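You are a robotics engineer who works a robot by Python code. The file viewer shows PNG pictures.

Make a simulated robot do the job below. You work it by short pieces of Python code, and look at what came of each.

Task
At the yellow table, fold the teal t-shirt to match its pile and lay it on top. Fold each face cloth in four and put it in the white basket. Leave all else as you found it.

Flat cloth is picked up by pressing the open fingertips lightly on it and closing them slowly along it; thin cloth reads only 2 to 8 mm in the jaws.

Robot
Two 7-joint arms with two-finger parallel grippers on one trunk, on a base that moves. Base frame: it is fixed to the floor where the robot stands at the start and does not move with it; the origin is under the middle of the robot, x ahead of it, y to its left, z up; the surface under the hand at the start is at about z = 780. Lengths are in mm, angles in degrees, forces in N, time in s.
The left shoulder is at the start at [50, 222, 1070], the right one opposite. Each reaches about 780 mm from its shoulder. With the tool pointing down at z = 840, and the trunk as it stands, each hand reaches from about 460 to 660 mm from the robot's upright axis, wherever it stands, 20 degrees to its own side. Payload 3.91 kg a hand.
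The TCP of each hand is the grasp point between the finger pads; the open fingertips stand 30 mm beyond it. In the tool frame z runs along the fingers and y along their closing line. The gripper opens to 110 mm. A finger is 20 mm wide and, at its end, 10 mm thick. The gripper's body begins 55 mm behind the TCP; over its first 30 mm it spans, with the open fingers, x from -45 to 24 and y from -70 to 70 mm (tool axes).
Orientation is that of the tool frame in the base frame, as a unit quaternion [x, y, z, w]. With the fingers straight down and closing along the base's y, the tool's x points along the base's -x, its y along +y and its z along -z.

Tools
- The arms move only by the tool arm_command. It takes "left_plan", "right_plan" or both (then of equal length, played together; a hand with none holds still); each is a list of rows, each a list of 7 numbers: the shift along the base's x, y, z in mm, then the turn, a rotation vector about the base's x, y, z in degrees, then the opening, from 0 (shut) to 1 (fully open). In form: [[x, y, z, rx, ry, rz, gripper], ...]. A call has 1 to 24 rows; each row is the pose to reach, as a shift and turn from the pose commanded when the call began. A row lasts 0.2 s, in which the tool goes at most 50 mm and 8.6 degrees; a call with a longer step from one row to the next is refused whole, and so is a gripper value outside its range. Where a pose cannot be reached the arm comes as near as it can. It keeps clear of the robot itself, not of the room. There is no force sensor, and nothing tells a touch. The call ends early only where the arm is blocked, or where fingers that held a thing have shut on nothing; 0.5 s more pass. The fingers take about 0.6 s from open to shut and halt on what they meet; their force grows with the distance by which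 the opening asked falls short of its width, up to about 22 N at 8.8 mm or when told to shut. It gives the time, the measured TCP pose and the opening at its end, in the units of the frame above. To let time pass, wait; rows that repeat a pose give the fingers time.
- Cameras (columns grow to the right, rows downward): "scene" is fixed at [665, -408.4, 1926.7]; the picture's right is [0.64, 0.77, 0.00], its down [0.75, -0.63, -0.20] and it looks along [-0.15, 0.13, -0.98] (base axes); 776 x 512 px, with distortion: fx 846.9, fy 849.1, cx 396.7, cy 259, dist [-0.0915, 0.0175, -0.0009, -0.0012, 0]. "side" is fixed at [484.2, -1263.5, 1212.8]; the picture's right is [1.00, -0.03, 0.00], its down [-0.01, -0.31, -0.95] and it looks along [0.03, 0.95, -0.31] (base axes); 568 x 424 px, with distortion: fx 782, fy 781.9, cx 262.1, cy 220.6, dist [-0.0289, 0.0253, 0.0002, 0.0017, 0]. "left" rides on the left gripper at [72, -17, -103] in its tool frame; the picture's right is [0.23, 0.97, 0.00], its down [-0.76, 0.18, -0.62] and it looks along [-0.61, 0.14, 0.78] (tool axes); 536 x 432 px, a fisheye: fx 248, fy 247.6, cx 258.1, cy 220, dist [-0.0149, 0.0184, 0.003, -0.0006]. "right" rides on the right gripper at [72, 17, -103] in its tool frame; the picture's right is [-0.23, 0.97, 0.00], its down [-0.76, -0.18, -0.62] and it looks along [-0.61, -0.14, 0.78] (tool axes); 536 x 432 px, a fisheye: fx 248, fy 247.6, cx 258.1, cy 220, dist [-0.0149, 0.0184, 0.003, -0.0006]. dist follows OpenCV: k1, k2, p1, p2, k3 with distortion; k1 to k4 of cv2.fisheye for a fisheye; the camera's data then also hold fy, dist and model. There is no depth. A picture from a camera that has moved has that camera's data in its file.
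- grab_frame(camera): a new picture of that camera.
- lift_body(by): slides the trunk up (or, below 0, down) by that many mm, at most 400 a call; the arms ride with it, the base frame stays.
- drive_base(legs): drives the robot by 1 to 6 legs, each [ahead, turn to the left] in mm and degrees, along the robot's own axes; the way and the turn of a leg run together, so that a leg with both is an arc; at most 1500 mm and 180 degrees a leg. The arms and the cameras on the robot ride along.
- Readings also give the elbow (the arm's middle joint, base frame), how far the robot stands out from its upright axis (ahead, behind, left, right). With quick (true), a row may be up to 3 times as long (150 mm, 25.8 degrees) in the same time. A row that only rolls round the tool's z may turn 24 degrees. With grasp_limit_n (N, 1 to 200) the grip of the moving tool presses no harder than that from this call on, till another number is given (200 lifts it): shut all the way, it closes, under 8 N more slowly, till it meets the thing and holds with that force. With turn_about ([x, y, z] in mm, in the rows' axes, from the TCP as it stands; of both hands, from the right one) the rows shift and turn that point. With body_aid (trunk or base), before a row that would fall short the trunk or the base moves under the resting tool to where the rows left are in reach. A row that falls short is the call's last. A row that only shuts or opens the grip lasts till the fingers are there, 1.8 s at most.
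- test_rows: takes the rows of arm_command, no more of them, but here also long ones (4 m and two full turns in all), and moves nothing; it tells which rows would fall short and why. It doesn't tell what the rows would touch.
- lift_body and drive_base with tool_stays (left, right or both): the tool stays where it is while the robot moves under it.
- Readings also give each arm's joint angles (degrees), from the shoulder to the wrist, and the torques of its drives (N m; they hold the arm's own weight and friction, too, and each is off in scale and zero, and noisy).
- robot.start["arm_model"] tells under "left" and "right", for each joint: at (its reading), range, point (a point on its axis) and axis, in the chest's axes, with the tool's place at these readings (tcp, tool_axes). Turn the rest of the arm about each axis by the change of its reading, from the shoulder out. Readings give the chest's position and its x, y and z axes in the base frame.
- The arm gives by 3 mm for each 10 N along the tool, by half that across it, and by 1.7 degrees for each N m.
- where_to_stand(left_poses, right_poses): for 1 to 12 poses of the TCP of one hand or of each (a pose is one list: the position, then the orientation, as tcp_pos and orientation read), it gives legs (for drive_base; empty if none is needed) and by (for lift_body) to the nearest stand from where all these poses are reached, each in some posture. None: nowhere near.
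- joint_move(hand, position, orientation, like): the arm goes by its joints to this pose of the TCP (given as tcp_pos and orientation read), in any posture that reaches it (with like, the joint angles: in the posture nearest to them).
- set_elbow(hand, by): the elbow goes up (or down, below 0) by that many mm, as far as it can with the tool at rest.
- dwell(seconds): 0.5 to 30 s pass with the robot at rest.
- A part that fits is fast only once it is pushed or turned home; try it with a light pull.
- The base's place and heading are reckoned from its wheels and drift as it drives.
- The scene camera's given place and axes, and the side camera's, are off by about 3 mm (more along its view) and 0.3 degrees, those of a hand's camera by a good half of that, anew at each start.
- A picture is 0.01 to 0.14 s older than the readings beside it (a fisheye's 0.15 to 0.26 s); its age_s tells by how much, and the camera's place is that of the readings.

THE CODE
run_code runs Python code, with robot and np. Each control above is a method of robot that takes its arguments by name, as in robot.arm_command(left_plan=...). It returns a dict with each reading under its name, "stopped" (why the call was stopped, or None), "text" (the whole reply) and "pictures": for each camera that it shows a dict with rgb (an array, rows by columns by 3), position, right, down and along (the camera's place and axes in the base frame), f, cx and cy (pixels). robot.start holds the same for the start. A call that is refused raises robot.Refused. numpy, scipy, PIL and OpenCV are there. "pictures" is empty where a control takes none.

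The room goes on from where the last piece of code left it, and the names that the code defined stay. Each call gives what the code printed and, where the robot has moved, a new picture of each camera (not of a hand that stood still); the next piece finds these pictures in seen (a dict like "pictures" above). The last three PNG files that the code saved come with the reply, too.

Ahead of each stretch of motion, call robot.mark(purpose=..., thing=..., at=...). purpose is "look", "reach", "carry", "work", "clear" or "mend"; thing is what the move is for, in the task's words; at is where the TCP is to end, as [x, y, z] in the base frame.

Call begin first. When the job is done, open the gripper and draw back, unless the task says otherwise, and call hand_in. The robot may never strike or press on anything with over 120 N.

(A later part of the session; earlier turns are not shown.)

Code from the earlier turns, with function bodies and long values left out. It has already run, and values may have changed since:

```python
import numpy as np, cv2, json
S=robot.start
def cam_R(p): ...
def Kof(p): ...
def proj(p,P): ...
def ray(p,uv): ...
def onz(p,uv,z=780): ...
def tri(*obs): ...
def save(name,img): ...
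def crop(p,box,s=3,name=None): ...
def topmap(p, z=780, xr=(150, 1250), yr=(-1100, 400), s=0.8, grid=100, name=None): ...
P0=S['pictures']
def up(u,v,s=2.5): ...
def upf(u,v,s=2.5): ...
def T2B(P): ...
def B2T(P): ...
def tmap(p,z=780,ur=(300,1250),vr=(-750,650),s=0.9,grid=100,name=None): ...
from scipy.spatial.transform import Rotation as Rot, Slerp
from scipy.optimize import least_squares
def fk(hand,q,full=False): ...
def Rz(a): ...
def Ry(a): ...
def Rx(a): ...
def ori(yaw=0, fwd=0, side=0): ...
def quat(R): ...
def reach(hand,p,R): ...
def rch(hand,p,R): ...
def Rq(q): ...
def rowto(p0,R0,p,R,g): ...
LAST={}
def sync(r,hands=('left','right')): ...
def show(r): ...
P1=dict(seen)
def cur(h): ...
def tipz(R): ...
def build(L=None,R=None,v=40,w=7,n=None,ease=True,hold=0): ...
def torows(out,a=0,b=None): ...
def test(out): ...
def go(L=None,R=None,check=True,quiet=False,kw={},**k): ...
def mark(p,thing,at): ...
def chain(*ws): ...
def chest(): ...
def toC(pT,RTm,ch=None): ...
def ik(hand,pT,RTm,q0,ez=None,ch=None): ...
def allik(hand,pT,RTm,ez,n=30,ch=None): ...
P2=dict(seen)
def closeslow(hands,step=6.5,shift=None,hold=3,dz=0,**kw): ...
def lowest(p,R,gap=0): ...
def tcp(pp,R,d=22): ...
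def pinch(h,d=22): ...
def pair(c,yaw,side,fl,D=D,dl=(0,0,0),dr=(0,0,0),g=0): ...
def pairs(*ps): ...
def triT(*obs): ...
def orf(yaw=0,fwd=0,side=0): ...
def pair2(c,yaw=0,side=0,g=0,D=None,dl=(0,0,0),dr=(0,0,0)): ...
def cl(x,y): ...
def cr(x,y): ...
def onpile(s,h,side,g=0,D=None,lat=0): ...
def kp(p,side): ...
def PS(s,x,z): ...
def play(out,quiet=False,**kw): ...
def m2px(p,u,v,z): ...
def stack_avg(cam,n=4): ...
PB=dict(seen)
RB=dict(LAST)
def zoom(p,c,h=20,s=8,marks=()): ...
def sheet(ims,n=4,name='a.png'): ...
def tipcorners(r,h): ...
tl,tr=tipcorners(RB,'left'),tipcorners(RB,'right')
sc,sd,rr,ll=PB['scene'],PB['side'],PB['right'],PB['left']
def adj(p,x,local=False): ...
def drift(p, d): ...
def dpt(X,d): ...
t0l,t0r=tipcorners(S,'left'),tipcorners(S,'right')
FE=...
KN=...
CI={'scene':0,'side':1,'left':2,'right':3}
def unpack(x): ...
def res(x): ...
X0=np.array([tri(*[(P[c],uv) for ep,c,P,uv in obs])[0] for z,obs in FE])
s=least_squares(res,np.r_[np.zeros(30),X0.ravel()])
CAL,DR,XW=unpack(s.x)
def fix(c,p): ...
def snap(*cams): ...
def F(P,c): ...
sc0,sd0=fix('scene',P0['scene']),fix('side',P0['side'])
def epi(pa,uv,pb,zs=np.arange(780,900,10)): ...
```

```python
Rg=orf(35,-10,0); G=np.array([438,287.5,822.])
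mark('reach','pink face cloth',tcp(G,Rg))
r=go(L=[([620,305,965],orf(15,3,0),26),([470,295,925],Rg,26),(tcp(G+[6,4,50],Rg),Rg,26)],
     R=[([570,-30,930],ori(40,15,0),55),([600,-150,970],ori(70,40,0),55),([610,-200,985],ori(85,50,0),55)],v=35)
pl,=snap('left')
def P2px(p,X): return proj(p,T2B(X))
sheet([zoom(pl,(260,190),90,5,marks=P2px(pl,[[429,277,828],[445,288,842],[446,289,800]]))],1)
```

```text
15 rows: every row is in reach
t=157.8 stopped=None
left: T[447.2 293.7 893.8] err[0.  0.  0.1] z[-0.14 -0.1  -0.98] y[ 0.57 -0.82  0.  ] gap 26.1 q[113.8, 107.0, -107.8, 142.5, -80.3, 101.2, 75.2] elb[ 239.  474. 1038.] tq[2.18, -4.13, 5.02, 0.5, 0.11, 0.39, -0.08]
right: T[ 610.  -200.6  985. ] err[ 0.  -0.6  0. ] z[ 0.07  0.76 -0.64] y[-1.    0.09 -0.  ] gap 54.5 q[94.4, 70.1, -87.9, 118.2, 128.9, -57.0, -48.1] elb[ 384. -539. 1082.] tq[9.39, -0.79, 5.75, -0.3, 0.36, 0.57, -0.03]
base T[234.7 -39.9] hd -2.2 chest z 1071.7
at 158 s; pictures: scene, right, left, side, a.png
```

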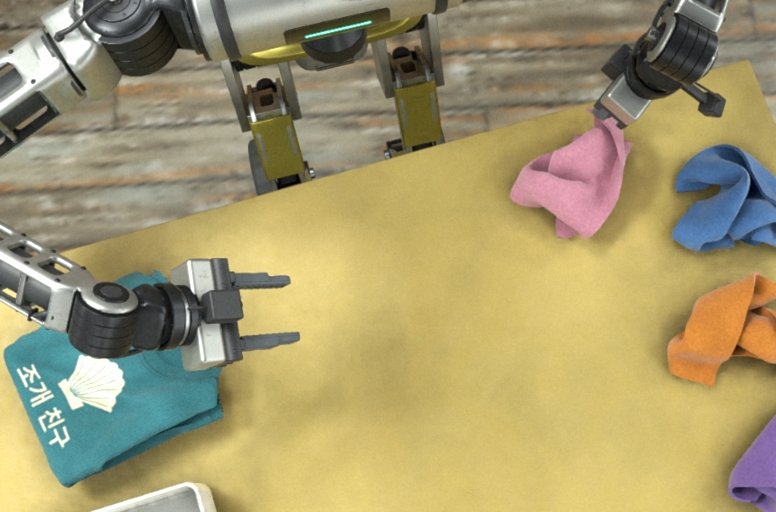

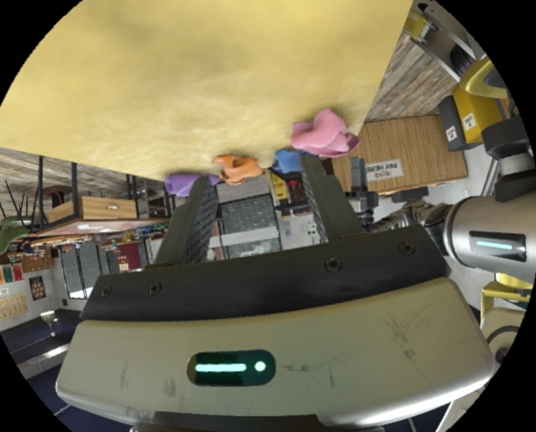

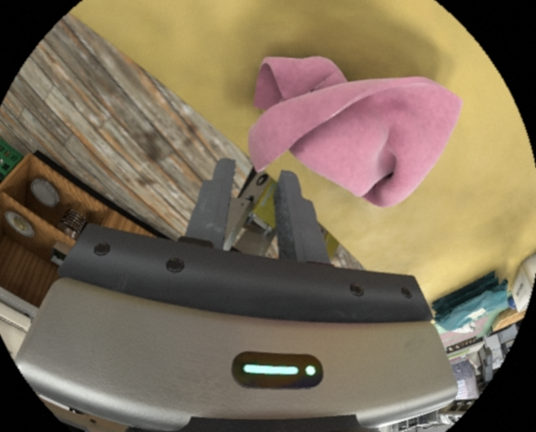

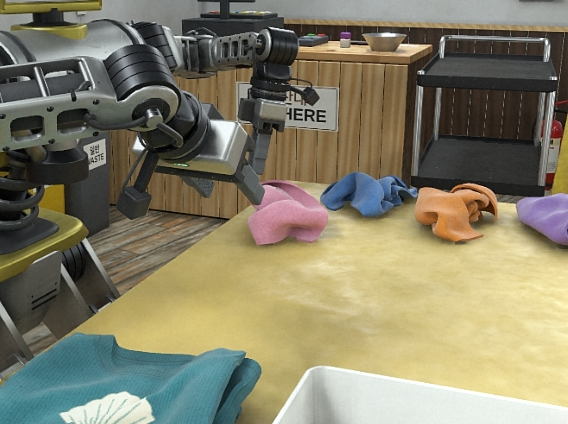

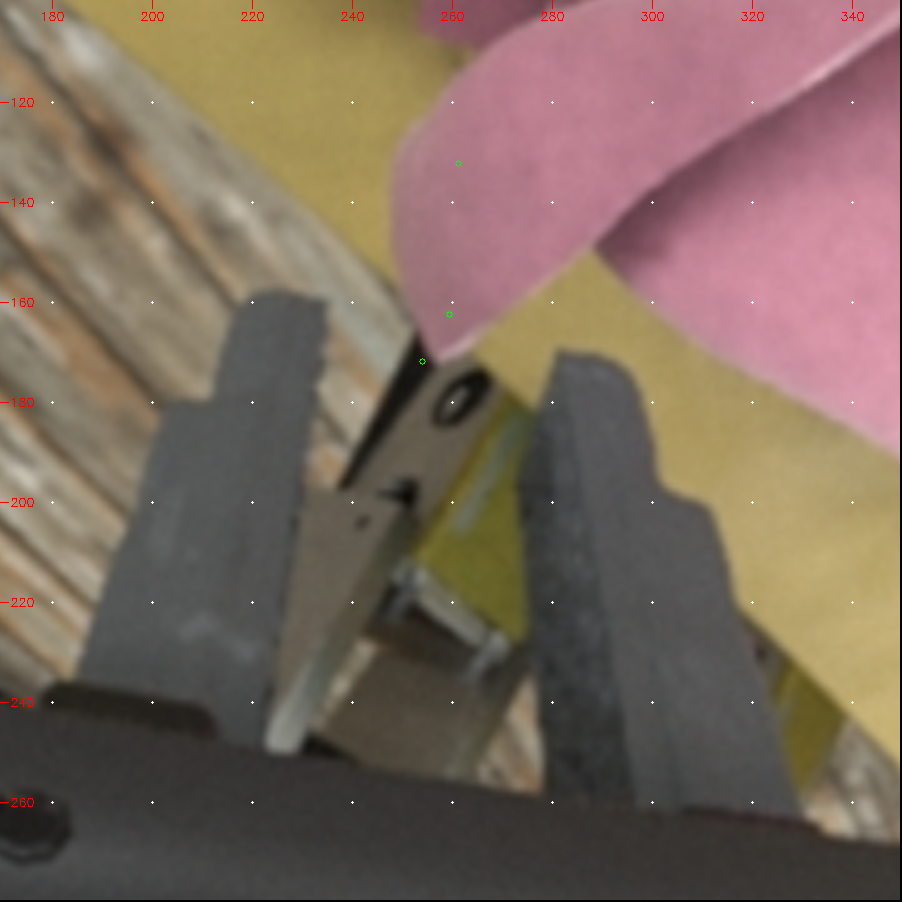

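```python
def curve3d(pa,pts,pb,poly,zr=(778,1300)):
    # points on an edge in camera a, the same edge as a polyline in camera b
    poly=np.array(poly,float); t=np.linspace(0,len(poly)-1,len(poly)*20); Q=np.c_[np.interp(t,range(len(poly)),poly[:,0]),np.interp(t,range(len(poly)),poly[:,1])]
    out=[]
    for uv in pts:
        d=ray(pa,[uv])[0]; X=pa['position']+np.arange(30,2000,0.5)[:,None]*d; X=X[(X[:,2]>zr[0])&(X[:,2]<zr[1])]
        U=proj(pb,X); Dm=np.linalg.norm(U[:,None]-Q[None],axis=2).min(1); i=Dm.argmin(); out.append(np.r_[B2T(X[i]),Dm[i]])
    return np.array(out).round(1)
E=curve3d(pl,[(257,172),(270,163),(288,148),(310,134)],sc0,[(586,108),(594,114),(601,121),(607,129),(612,138),(616,150)],(800,880)); print(E)
print(((E[:,:3]-tcp(G,Rg))@Rg).round(1))
E2=curve3d(pl,[(252,163),(248,145),(250,128)],sd0,[(244,192),(250,202),(256,210),(262,216)],(780,880)); print(E2, ((E2[:,:3]-tcp(G,Rg))@Rg).round(1))
```

```text
[[4.316e+02 2.763e+02 8.297e+02 1.000e-01]
 [4.494e+02 2.820e+02 8.402e+02 1.000e-01]
 [4.683e+02 2.865e+02 8.453e+02 2.000e-01]
 [4.863e+02 2.884e+02 8.494e+02 2.000e-01]]
[[-12.8   5.5  16.4]
 [  2.9  11.    3. ]
 [ 19.8  18.2  -5.2]
 [ 34.7  27.  -11.9]]
[[4.305e+02 2.814e+02 8.221e+02 2.000e-01]
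 [4.335e+02 2.904e+02 8.090e+02 1.000e-01]
 [4.402e+02 2.965e+02 7.959e+02 1.000e-01]] [[-9.5  0.7 23.6]
 [ 0.3 -5.  35.2]
 [11.4 -6.1 46.5]]
at 158 s; pictures: none, as the robot has not moved
```

```python
def shut(hands,g=0):
    out={h:[(cur(h)[0],cur(h)[1],g/110.)] for h in hands}; return play(out)
G2=G+Rg[:,1]*4+Rg[:,0]*1
r=go(L=[(tcp(G2+[3,2,25],Rg),Rg,26),(tcp(G2,Rg),Rg,26)],v=16,quiet=True)
r=shut(['left'])
RH=ori(90,0,-30)
mark('work','pink face cloth',[600,90,1240])
r=go(L=[(tcp([480,270,920],Rg),Rg,0),(tcp([560,200,1070],orf(-10,0,0)),orf(-10,0,0),0),(tcp([610,120,1190],ori(125,0,-20)),ori(125,0,-20),0),(tcp([620,90,1225],RH),RH,0)],v=32)
```

```text
5 rows: every row is in reach
t=159.6 stopped=None
left: T[444.  287.  843.7] err[-0.2  0.   0.2] z[-0.14 -0.1  -0.98] y[ 0.57 -0.82  0.  ] gap 3.5 q[106.7, 106.5, -115.5, 143.0, -90.7, 90.8, 74.6] elb[ 237.  474. 1044.] tq[2.13, -3.24, 4.68, 0.88, 0.11, 0.42, -0.15]
right: T[ 610.  -200.3  984.9] err[-0.  -0.3 -0.1] z[ 0.07  0.76 -0.64] y[-1.    0.09 -0.  ] gap 54.5 q[94.4, 70.1, -87.9, 118.2, 128.8, -57.0, -47.9] elb[ 384. -539. 1082.] tq[8.72, -0.26, 5.64, -0.59, 0.49, 0.56, -0.05]
base T[234.7 -39.9] hd -2.2 chest z 1071.7
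26 rows: every row is in reach
t=165.7 stopped=None
left: T[ 609.    90.1 1244.2] err[0.  0.1 0.1] z[ 0.5  -0.   -0.86] y[-0.86 -0.   -0.5 ] gap 2.3 q[146.4, 36.3, -90.4, 97.8, -67.1, 102.5, -24.4] elb[ 434.  337. 1281.] tq[8.81, -2.28, 4.57, -3.2, -0.53, 0.16, -0.17]
right: T[ 610.  -200.4  984.8] err[ 0.  -0.4 -0.2] z[ 0.07  0.76 -0.64] y[-1.    0.09 -0.  ] gap 54.5 q[94.5, 70.1, -87.9, 118.2, 128.8, -57.1, -47.8] elb[ 384. -539. 1081.] tq[8.74, -0.31, 5.81, -0.5, 0.48, 0.53, -0.06]
base T[234.7 -39.9] hd -2.2 chest z 1071.1
at 166 s; pictures: scene, left, side
```

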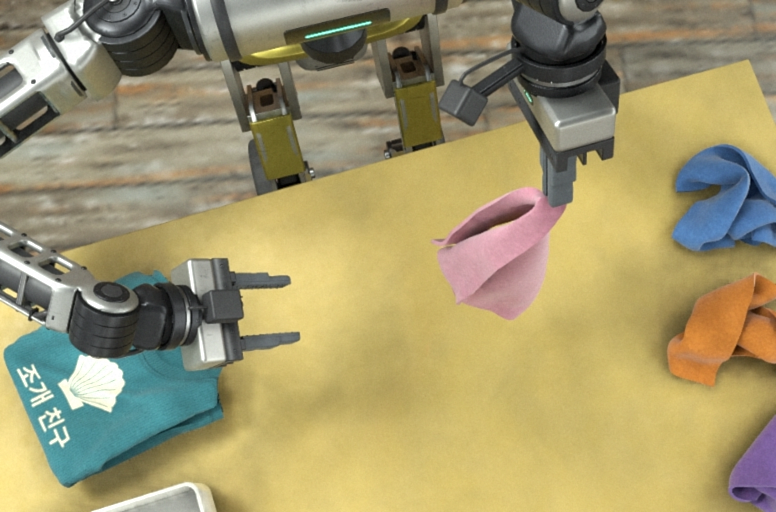

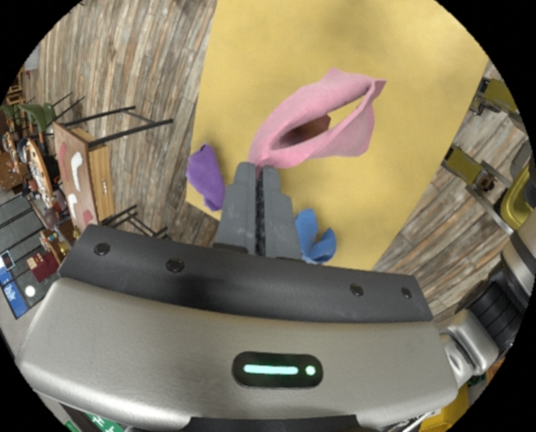

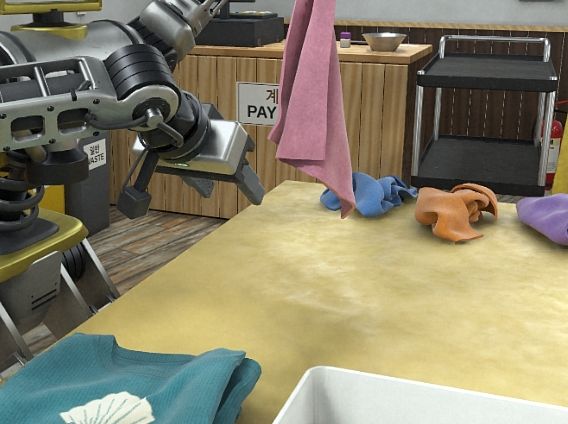

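```python
pl,pr,ps,pd=snap('left','right','scene','side')
sheet([zoom(ps,(495,255),75,4),zoom(pl,(325,125),75,4),zoom(pd,(310,150),75,4),zoom(pr,(290,170),75,4)],2)
```

```text
at 169 s; pictures: a.png
```

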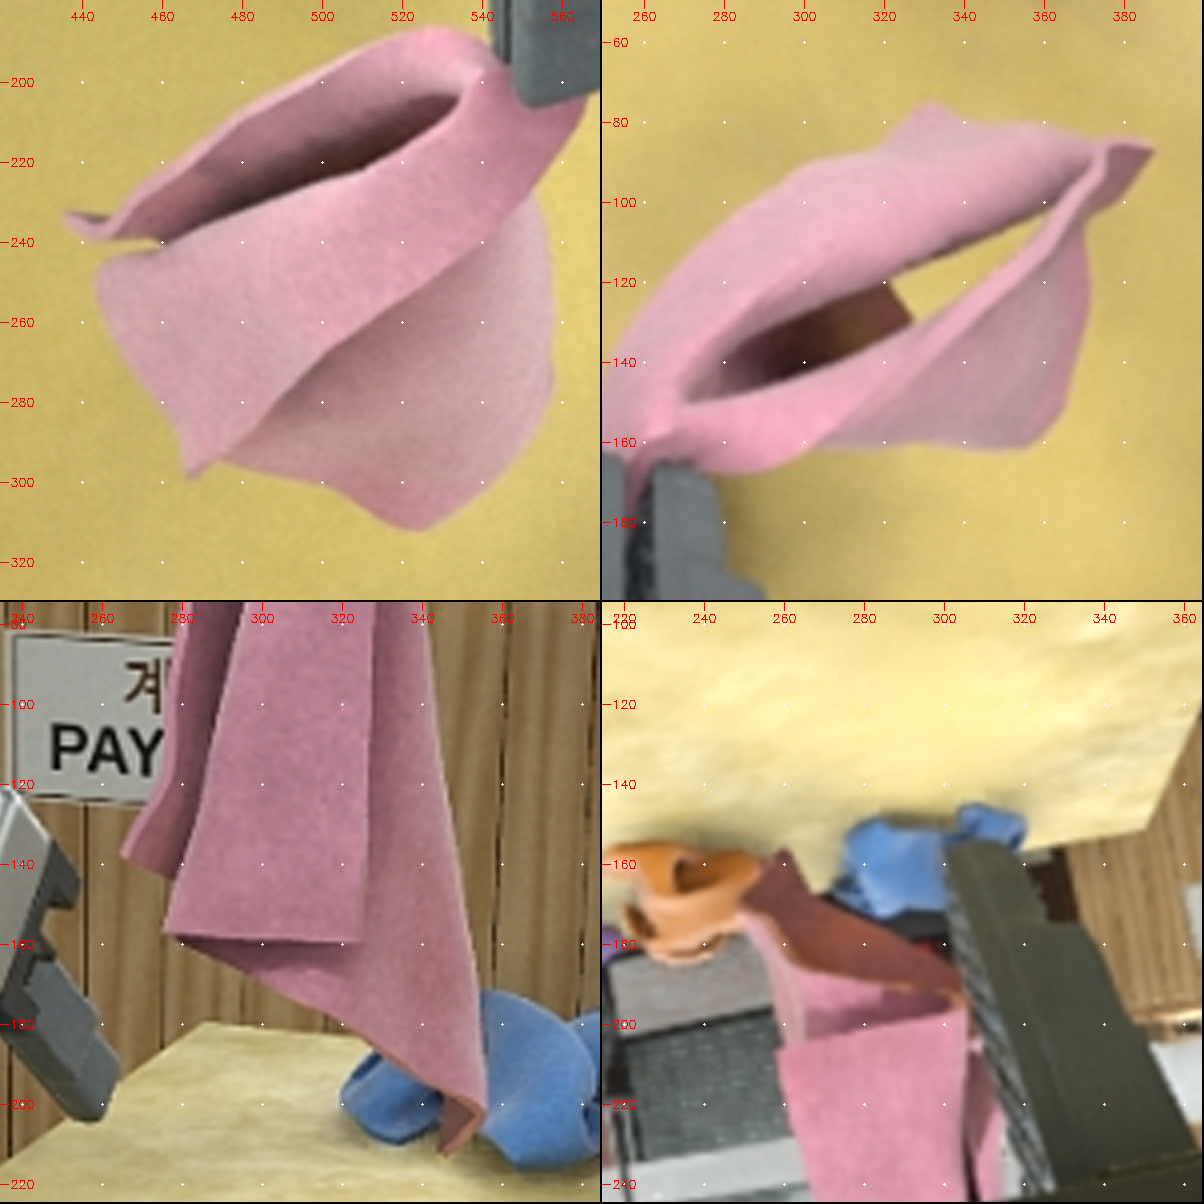

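```python
r=robot.dwell(seconds=2)
pl,pr,ps,pd=snap('left','right','scene','side')
sheet([zoom(ps,(495,255),75,4),zoom(pl,(325,125),75,4),zoom(pd,(310,150),75,4),zoom(pr,(290,170),75,4)],2)
ps2,=snap('scene'); print(np.abs(ps2['rgb'][180:330,420:570].astype(int)-ps['rgb'][180:330,420:570]).max(2).__gt__(40).sum())
```

```text
165
at 174 s; pictures: scene, side, a.png
```

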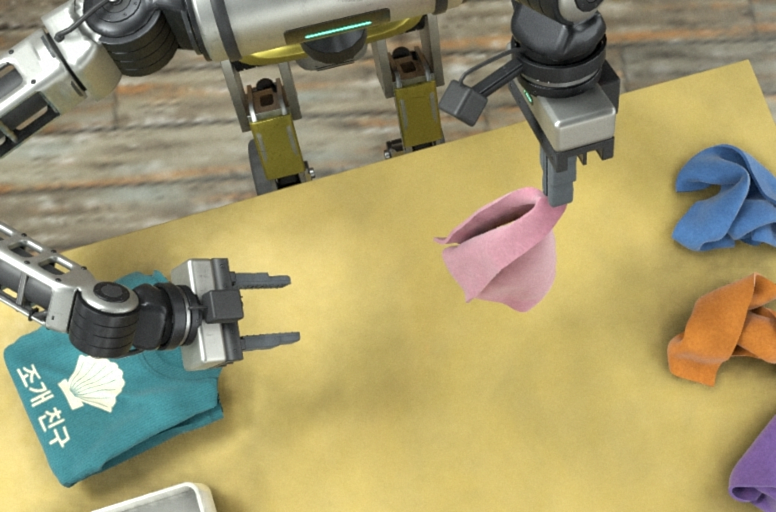

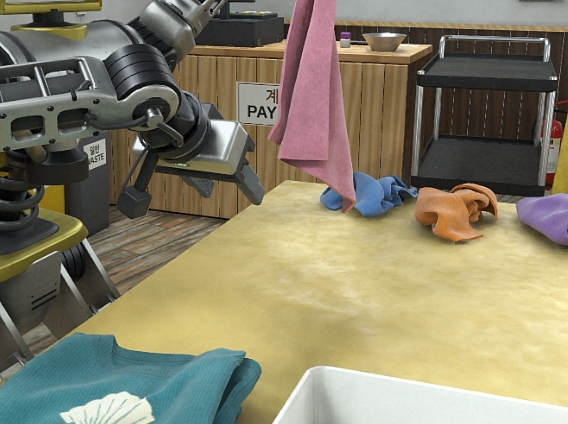

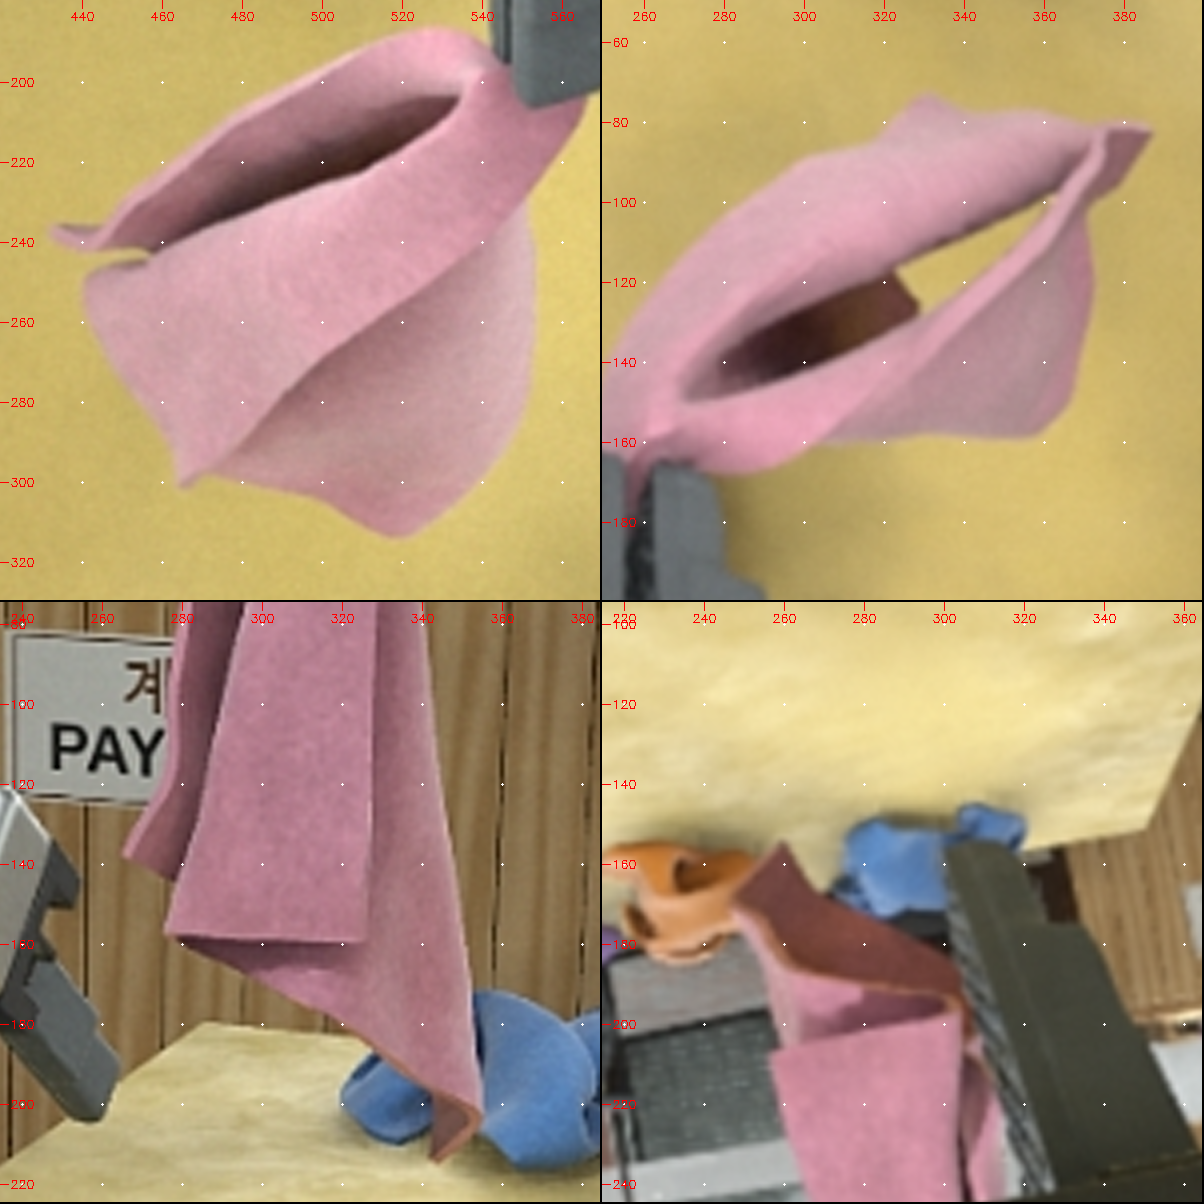

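```python
print('A',triT((ps,(433,236.5)),(pl,(387,83)),(pd,(265,138))))
print('B',triT((ps,(465,301)),(pl,(331,73)),(pd,(325,159.5)),(pr,(257,207))))
print('bot',triT((pd,(344,214)),(pr,(260,155))))
print('B bottom edge end',triT((ps,(441,251)),(pd,(276,157)),(pr,(304,197))))
print('B up edge',curve3d(ps,[(480,288),(500,270),(520,254)],pd,[(325,159),(327,120),(328,80),(329,20)],(900,1250)))
print('A up edge',curve3d(ps,[(444,237),(460,224),(480,208)],pd,[(265,138),(275,118),(277,100),(281,70),(285,30)],(900,1250)))
print('A bottom edge',curve3d(pd,[(272,141),(279,144)],ps,[(433,237),(440,241),(455,242),(470,238)],(900,1250)))
print(pinch('left'))
```

```text
A (array([ 5.798e+02, -8.000e-01,  9.927e+02]), [[-0.5, 0.9], [1.3, 0.8], [1.0, -0.3]])
B (array([658.5,  15.5, 967.1]), [[-0.1, 1.9], [2.5, 1.3], [0.4, -0.5], [-0.9, 0.7]])
bot (array([657.9, 120.8, 860.1]), [[0.0, -0.5], [-0.1, -0.3]])
B bottom edge end (array([591. ,   7.2, 965.5]), [[-0.2, -1.1], [-0.2, 0.0], [-1.1, 0.1]])
B up edge [[6.5520e+02 2.8200e+01 1.0284e+03 1.0000e-01]
 [6.4930e+02 4.6900e+01 1.0742e+03 0.0000e+00]
 [6.4260e+02 6.7500e+01 1.0957e+03 1.0000e-01]]
A up edge [[5.8980e+02 7.7000e+00 1.0255e+03 1.0000e-01]
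 [5.8940e+02 2.3000e+01 1.0653e+03 0.0000e+00]
 [5.8540e+02 4.3300e+01 1.0944e+03 0.0000e+00]]
A bottom edge [[5.853e+02 7.400e+00 9.871e+02 2.000e-01]
 [5.893e+02 2.360e+01 9.800e+02 2.000e-01]]
[ 620.   90. 1225.]
at 174 s; pictures: none, as the robot has not moved
```

```python
RH2=Rz(-70)@RH; Rr=ori(117,62,0); Bp=np.array([563,29,975.])
mark('reach','pink face cloth',tcp(Bp,Rr))
r=go(L=[(tcp([620,90,1225],RH2),RH2,0)],R=[(tcp(Bp-Rr[:,2]*75,Rr),Rr,44)],n=14,hold=4)
pl,pr,ps,pd=snap('left','right','scene','side')
sheet([zoom(ps,(495,235),75,4),zoom(pl,(325,125),75,4),zoom(pd,(280,150),75,4),zoom(pr,(260,200),75,4)],2)
```

```text
18 rows: every row is in reach
t=177.7 stopped=None
left: T[ 616.4  100.4 1243.6] err[ 0.2  0.1 -0.5] z[ 0.17 -0.47 -0.86] y[-0.3   0.81 -0.5 ] gap 2.3 q[128.1, 44.5, -74.0, 88.2, -52.7, 100.2, -95.9] elb[ 470.  371. 1213.] tq[10.42, -3.02, 4.95, -1.86, 0.03, -0.21, -0.14]
right: T[ 601.7  -47.2 1020.5] err[-0.2  0.1 -0. ] z[-0.4   0.79 -0.47] y[-0.89 -0.45 -0.  ] gap 45.5 q[89.6, 37.0, -82.0, 98.9, 145.6, -65.6, -66.1] elb[ 518. -433. 1070.] tq[12.63, 0.47, 6.16, -0.16, 0.73, 0.4, -0.07]
base T[234.7 -39.9] hd -2.2 chest z 1069.4
at 178 s; pictures: scene, right, left, side, a.png
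```

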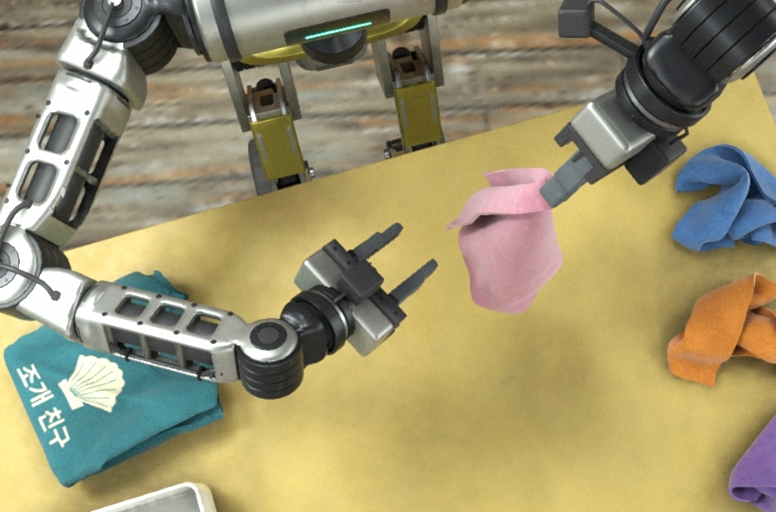

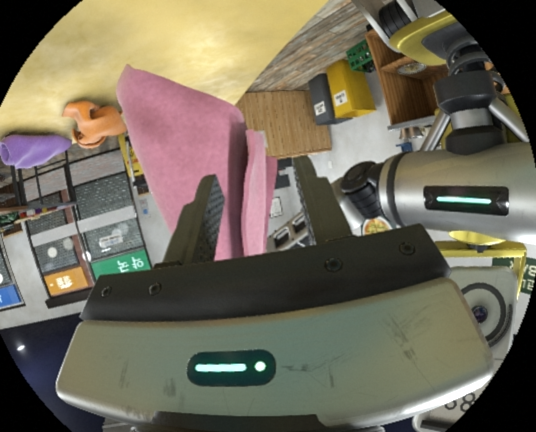

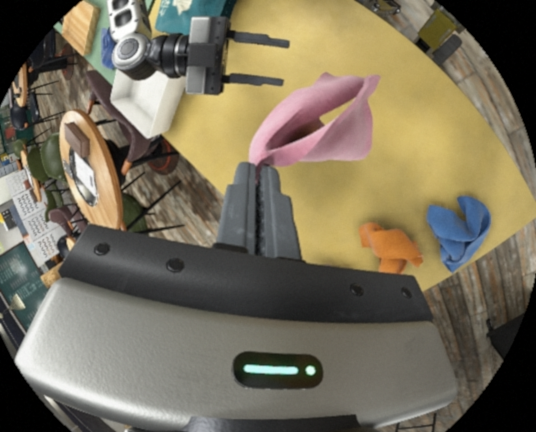

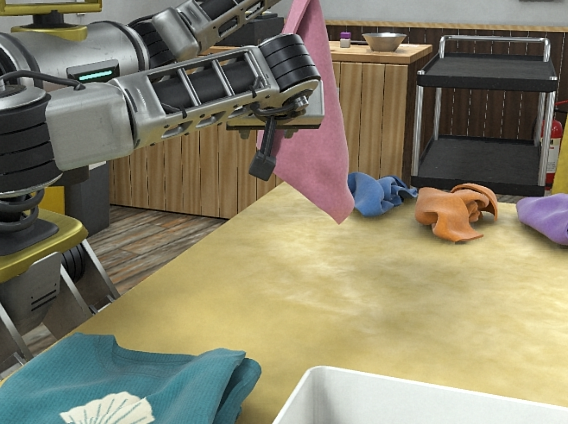

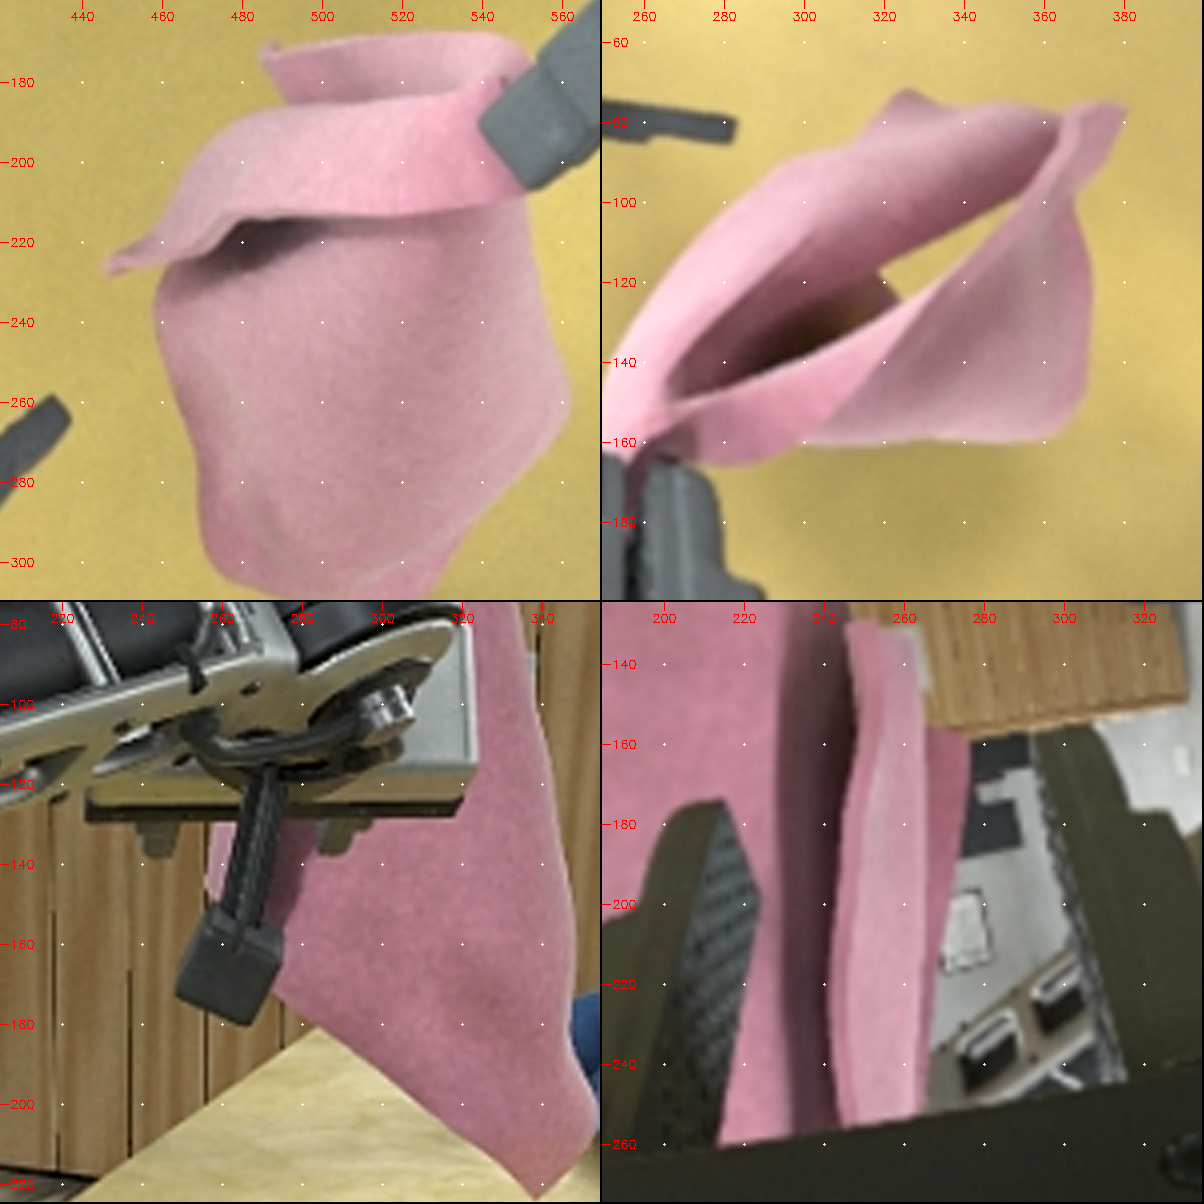

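```python
Bc,e=triT((ps,(446,227)),(pl,(325,72)),(pr,(246.5,129))); print(Bc,e)
def intool(h,X): p,Rm,g=cur(h); return ((np.atleast_2d(X)[:,:3]-p)@Rm).round(1)
print(intool('right',Bc))
E=curve3d(pr,[(248,150),(246,180),(243,210)],ps,[(446,227),(460,226),(472,220),(482,214),(510,213)],(900,1250)); print(E,intool('right',E))
E=curve3d(pr,[(254,131)],pl,[(325,72),(335,77),(350,76),(362,80)],(900,1250)); print(E,intool('right',E))
E=curve3d(ps,[(458,235),(462,260)],pr,[(250,118),(238,105),(200,90),(127,65)],(850,1250)); print(E,intool('right',E))
```

```text
[569.3  19.7 967.6] [[-0.3, 2.0], [0.8, 0.7], [3.0, 0.6]]
[[11.8 -1.4 90.6]]
[[5.7180e+02 2.5800e+01 9.8350e+02 2.0000e-01]
 [5.7840e+02 2.7300e+01 1.0076e+03 1.0000e-01]
 [5.7930e+02 5.1400e+01 1.0343e+03 0.0000e+00]] [[ -4.3  -6.4  87. ]
 [-24.8 -12.9  74.2]
 [-58.3 -24.7  80.2]]
[[555.8  43.7 964.6   0. ]] [[  1.5  -0.3 116.3]]
[[5.739e+02 3.570e+01 9.367e+02 5.000e-01]
 [6.019e+02 3.320e+01 9.219e+02 1.200e+00]] [[ 33.3 -12.8 115.9]
 [ 53.4 -36.6 109.6]]
at 178 s; pictures: none, as the robot has not moved
```

```python
p,Rm,g=cur('right'); T=p+Rm@np.array([-3,-4,81.])
mark('reach','pink face cloth',T)
r=go(R=[(p+Rm@np.array([-2,-4,40.]),Rm,28),(T,Rm,28)],v=18,quiet=True)
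pr,=snap('right')
r=shut(['right'])
pl,pr2,ps=snap('left','right','scene')
sheet([zoom(pr,(260,170),75,4),zoom(pr2,(260,170),75,4),zoom(ps,(470,235),75,4),zoom(pl,(325,125),75,4)],2)
```

```text
7 rows: every row is in reach
t=180.0 stopped=None
left: T[ 616.5  100.5 1243.6] err[ 0.2  0.2 -0.5] z[ 0.17 -0.47 -0.86] y[-0.3   0.81 -0.5 ] gap 2.3 q[128.0, 44.8, -74.1, 88.7, -52.7, 99.9, -95.8] elb[ 470.  372. 1214.] tq[10.28, -3.57, 5.17, -1.65, 0.08, -0.22, -0.2]
right: T[572.8  19.3 984.5] err[ 0.5 -0.2 -0.7] z[-0.4   0.79 -0.47] y[-0.89 -0.45 -0.  ] gap 2.9 q[87.0, 28.8, -86.1, 102.6, 139.7, -53.3, -62.4] elb[ 539. -398. 1059.] tq[12.22, -0.35, 6.37, 0.15, 0.63, 0.43, -0.07]
base T[234.7 -39.9] hd -2.2 chest z 1071.5
at 180 s; pictures: scene, right, side, a.png
```

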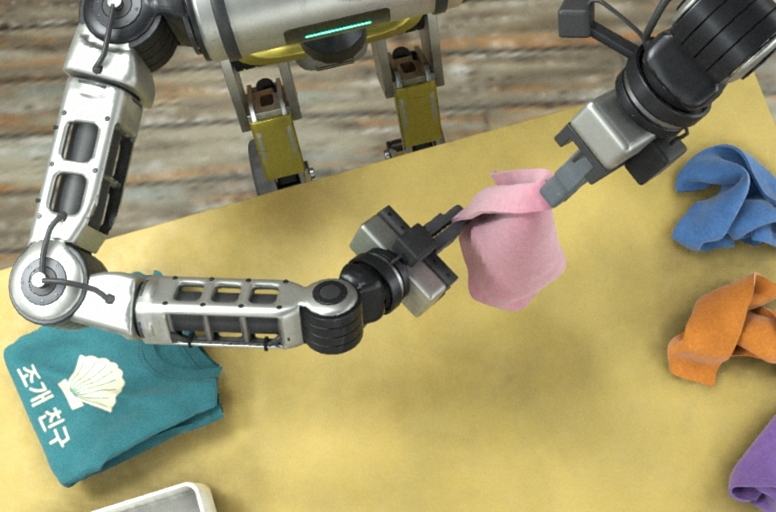

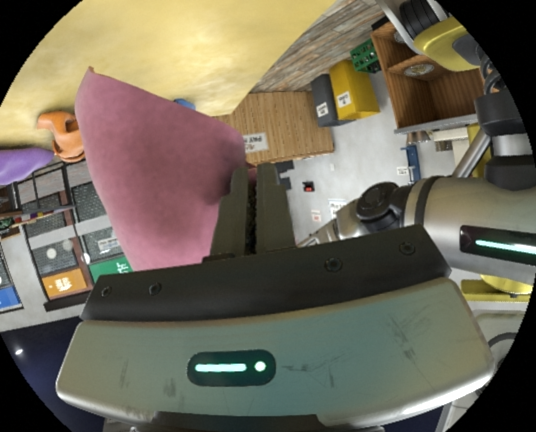

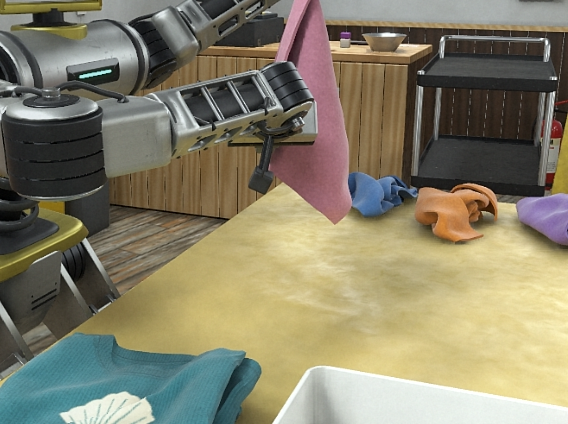

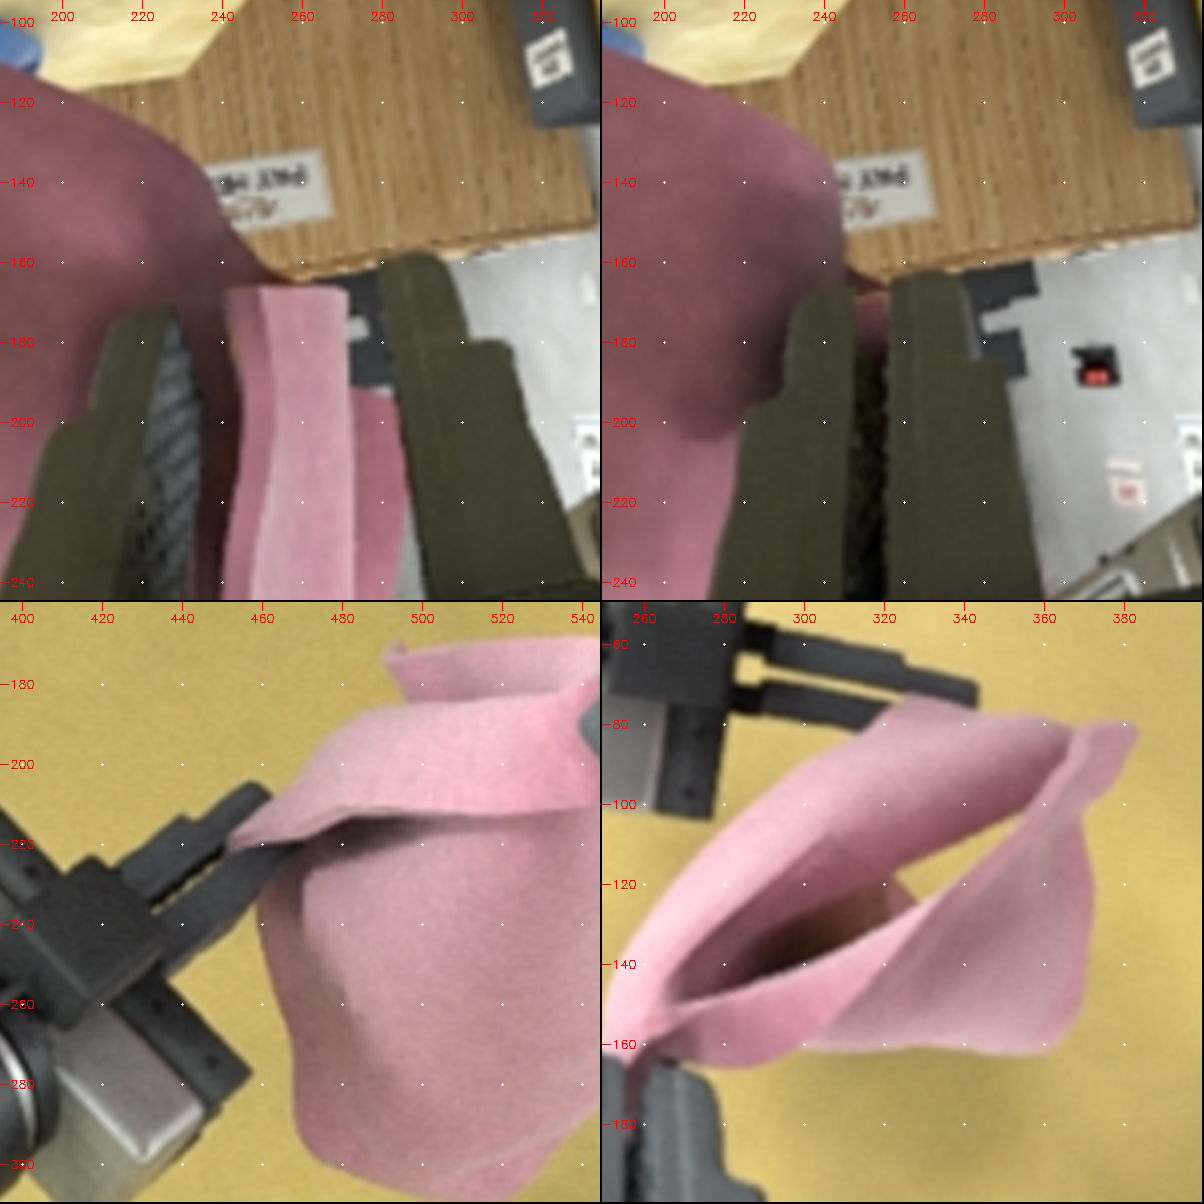

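```python
def two(c,Rl,Rr,W,g=0,dl=(0,0,0),dr=(0,0,0),tilt=0):
    c=np.array(c,float); Tm=Ry(-tilt); A,B=Tm@Rl,Tm@Rr
    return (tcp(c+[0,W/2,0]+dl,A),A,g),(tcp(c-[0,W/2,0]+dr,B),B,g)
V0=-60
for yl,fl in((-90,40),(-75,40),(-60,40),(-45,35),(-30,20)):
    Rl_,Rr_=ori(yl,fl,0),ori(90,0,0)
    ps_=[two([560,V0,1095],Rl_,Rr_,262,tilt=25),two([630,V0,990],Rl_,Rr_,262,tilt=25),two([700,V0,930],Rl_,Rr_,262,tilt=25),two([620,V0,850],Rl_,Rr_,262,tilt=25),two([565,V0,805],Rl_,Rr_,262,tilt=25)]
    print(yl,fl,lowest(*ps_[-1][0][:2],20),end=' '); test(build(*pairs(*ps_)))
```

```text
-90 40 [np.float64(785.2), np.float64(814.9), np.float64(813.0)] 40 rows: left hand would fall short: row 11, 12, 13, 14, 15, 16, 17, 18, 19, 20, 21, 22, 23, 24 (row 11: joint 6, 7 at its end (1 is at the shoulder); short by 13.0 mm and 6.0 degrees; another posture of the arm reaches the last pose; with body_aid the robot looks for a place from which the rows are in reach)
-75 40 [np.float64(785.2), np.float64(808.5), np.float64(798.0)] 37 rows: left hand would fall short: row 13, 14, 15, 16, 17, 18, 19, 20, 21, 22, 23, 24 (row 13: joint 6, 7 at its end (1 is at the shoulder); short by 5.0 mm and 1.0 degrees; another posture of the arm reaches the last pose; with body_aid the robot looks for a place from which the rows are in reach)
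-60 40 [np.float64(785.8), np.float64(804.5), np.float64(785.1)] 35 rows: left hand would fall short: row 13, 14, 15, 16, 17, 18, 23, 24 (row 13: joint 4 at its end (1 is at the shoulder); short by 10.0 mm and 1.0 degrees; the last pose is in reach with the trunk moved by 50.0 mm; with body_aid the robot looks for a place from which the rows are in reach)
-45 35 [np.float64(786.8), np.float64(809.7), np.float64(787.0)] 33 rows: left hand would fall short: row 12, 13, 14, 15, 16, 17, 18, 19, 20, 21, 22, 23, 24 (row 12: joint 4 at its end (1 is at the shoulder); short by 8.0 mm and 1.0 degrees; the last pose is in reach with the trunk moved by 50.0 mm; with body_aid the robot looks for a place from which the rows are in reach)
-30 20 [np.float64(788.4), np.float64(830.5), np.float64(817.4)] 31 rows: left hand would fall short: row 14, 15, 22, 23, 24 (row 14: joint 4 at its end (1 is at the shoulder); short by 10.0 mm and 0.0 degrees; the last pose is in reach with the trunk moved by 50.0 mm; with body_aid the robot looks for a place from which the rows are in reach)
at 183 s; pictures: scene, side
```

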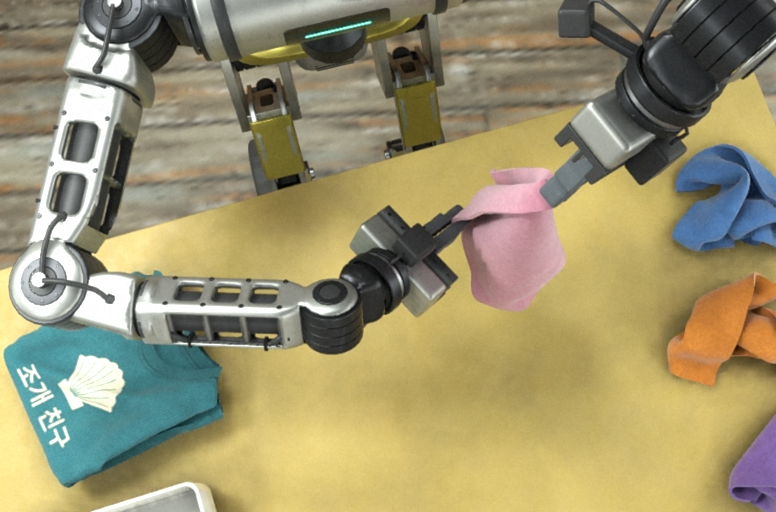

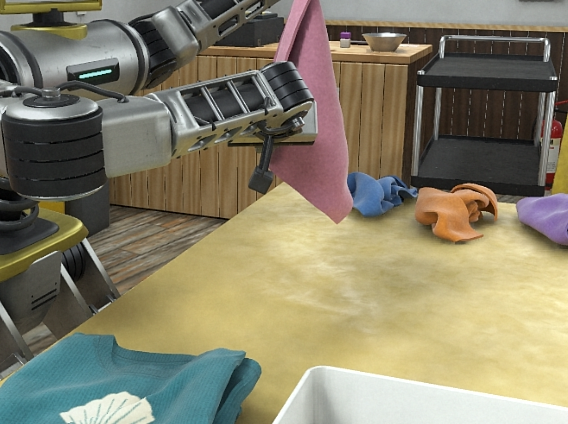

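```python
import io,contextlib
def ok(o):
    f=io.StringIO()
    with contextlib.redirect_stdout(f): v=test(o)
    return v,f.getvalue().strip()[:110]
for a_ in (590,630):
  for yl,fl in((-75,30),(-60,30),(-60,15),(-45,25),(-45,10),(-30,15)):
    Rl_,Rr_=ori(yl,fl,0),ori(90,0,0); t_=18
    ps_=[two([a_,V0,1095],Rl_,Rr_,262,tilt=t_),two([a_+70,V0,990],Rl_,Rr_,262,tilt=t_),two([a_+140,V0,930],Rl_,Rr_,262,tilt=t_),two([a_+60,V0,850],Rl_,Rr_,262,tilt=t_),two([a_,V0,805],Rl_,Rr_,262,tilt=t_)]
    print(a_,yl,fl,[float(x) for x in lowest(*ps_[-1][0][:2],20)],ok(build(*pairs(*ps_))))
```

```text
590 -75 30 [787.3, 831.4, 830.6] (False, '36 rows: left hand would fall short: row 14, 15, 16, 17, 18, 19, 20, 21, 22, 23, 24 (row 14: joint 6, 7 at its')
590 -60 30 [787.6, 829.1, 821.7] (True, '34 rows: every row is in reach')
590 -60 15 [788.7, 844.4, 855.9] (True, '33 rows: every row is in reach')
590 -45 25 [788.5, 834.6, 826.8] (False, '31 rows: left hand would fall short: row 24 (row 24: joint 4 at its end (1 is at the shoulder); short by 12.0 ')
590 -45 10 [789.6, 849.8, 861.2] (True, '30 rows: every row is in reach')
590 -30 15 [790.1, 847.5, 846.6] (True, '30 rows: every row is in reach')
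630 -75 30 [787.3, 831.4, 830.6] (False, '36 rows: left hand would fall short: row 11, 12, 13, 14, 15, 16, 17, 18, 19, 20, 21, 22, 23, 24 (row 11: joint')
630 -60 30 [787.6, 829.1, 821.7] (False, '34 rows: left hand would fall short: row 18, 19 (row 18: joint 7 at its end (1 is at the shoulder); short by 1')
630 -60 15 [788.7, 844.4, 855.9] (False, '33 rows: left hand would fall short: row 18, 19 (row 18: joint 7 at its end (1 is at the shoulder); short by 3')
630 -45 25 [788.5, 834.6, 826.8] (True, '31 rows: every row is in reach')
630 -45 10 [789.6, 849.8, 861.2] (True, '30 rows: every row is in reach')
630 -30 15 [790.1, 847.5, 846.6] (True, '30 rows: every row is in reach')
at 183 s; pictures: scene, side
```

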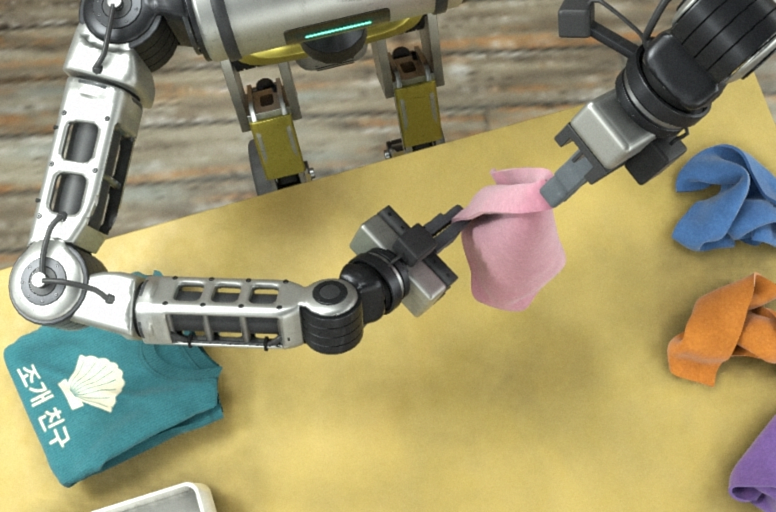

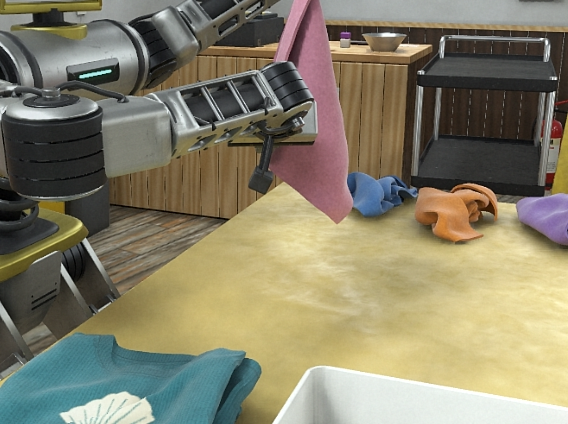

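```python
Rl_,Rr_=ori(-55,20,0),ori(90,0,0); A_=600
mid=((tcp([610,95,1175],ori(-15,10,-15)),ori(-15,10,-15),0),(tcp([580,-95,1020],ori(103,32,-8)),ori(103,32,-8),0))
top=two([A_,V0,1100],Rl_,Rr_,262,tilt=18)
mark('work','pink face cloth',top[1][0])
r=go(*pairs(mid,top),v=25,w=6)
pl,pr,ps,pd=snap('left','right','scene','side')
```

```text
17 rows: every row is in reach
!! 28, -0.13, 0.083]
right_finger_gap: 2.9
right_joint angles: [139.3, 41.9, -98.9, 113.2, 116.4, -92.1, -21.8]
right_joint torques: [8.32, -1.51, 4.3, -3.89, -0.27, 0.2, -0.09]
right_elbow: [206.0, -583.0, 1247.0]
left joints allow a turn about the tool's z of: [20.0, -330.0]
right joints allow a turn about the tool's z of: [210.0, -150.0]
trunk travel left (down, up): [-313.0, 169.0]
robot x, y, heading: [198.9, -130.9, -25.9]
stands out: [400.0, 290.0, 510.0, 470.0]
chest position: [196.9, -128.2, 1071.0]
chest axes: [[0.9014, -0.433, -0.0002], [0.433, 0.9014, 0.0], [0.0002, -0.0001, 1.0]]
stopped in row 17 (left hand): the held thing left the tool; the commanded pose is now the measured one
t=186.4 stopped=stopped in row 17 (left hand): the held thing left the tool; the commanded pose is now the measured one
left: T[ 589.9   77.1 1118.3] err[ 0.4 -0.  -0. ] z[ 0.48 -0.28 -0.83] y[0.78 0.58 0.25] gap 0.0 q[115.4, 51.0, -68.8, 126.7, -78.3, 90.9, -154.6] elb[ 476.  396. 1164.] tq[9.06, -1.73, 5.48, -2.43, -0.48, -0.05, -0.13]
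right: T[ 593.2 -191.6 1120.7] err[-0.  -0.6 -0.2] z[ 0.3  -0.   -0.95] y[-0.95  0.   -0.3 ] gap 2.9 q[139.3, 41.9, -98.9, 113.2, 116.4, -92.1, -21.8] elb[ 423. -451. 1247.] tq[8.32, -1.51, 4.3, -3.89, -0.27, 0.2, -0.09]
base T[234.7 -39.9] hd -2.2 chest z 1071.0
Traceback (most recent call last):
  File "code69", line 6, in <module>
    r=go(*pairs(mid,top),v=25,w=6)
  File "code11", line 64, in go
    return play(out,quiet,**kw)
  File "code50", line 9, in play
    print('!!',r['text'][-700:]); show(r); sync(r,list(out)); raise RuntimeError('move stopped')
                                                              ^^^^^^^^^^^^^^^^^^^^^^^^^^^^^^^^^^
RuntimeError: move stopped
at 186 s; pictures: scene, right, left, side
```

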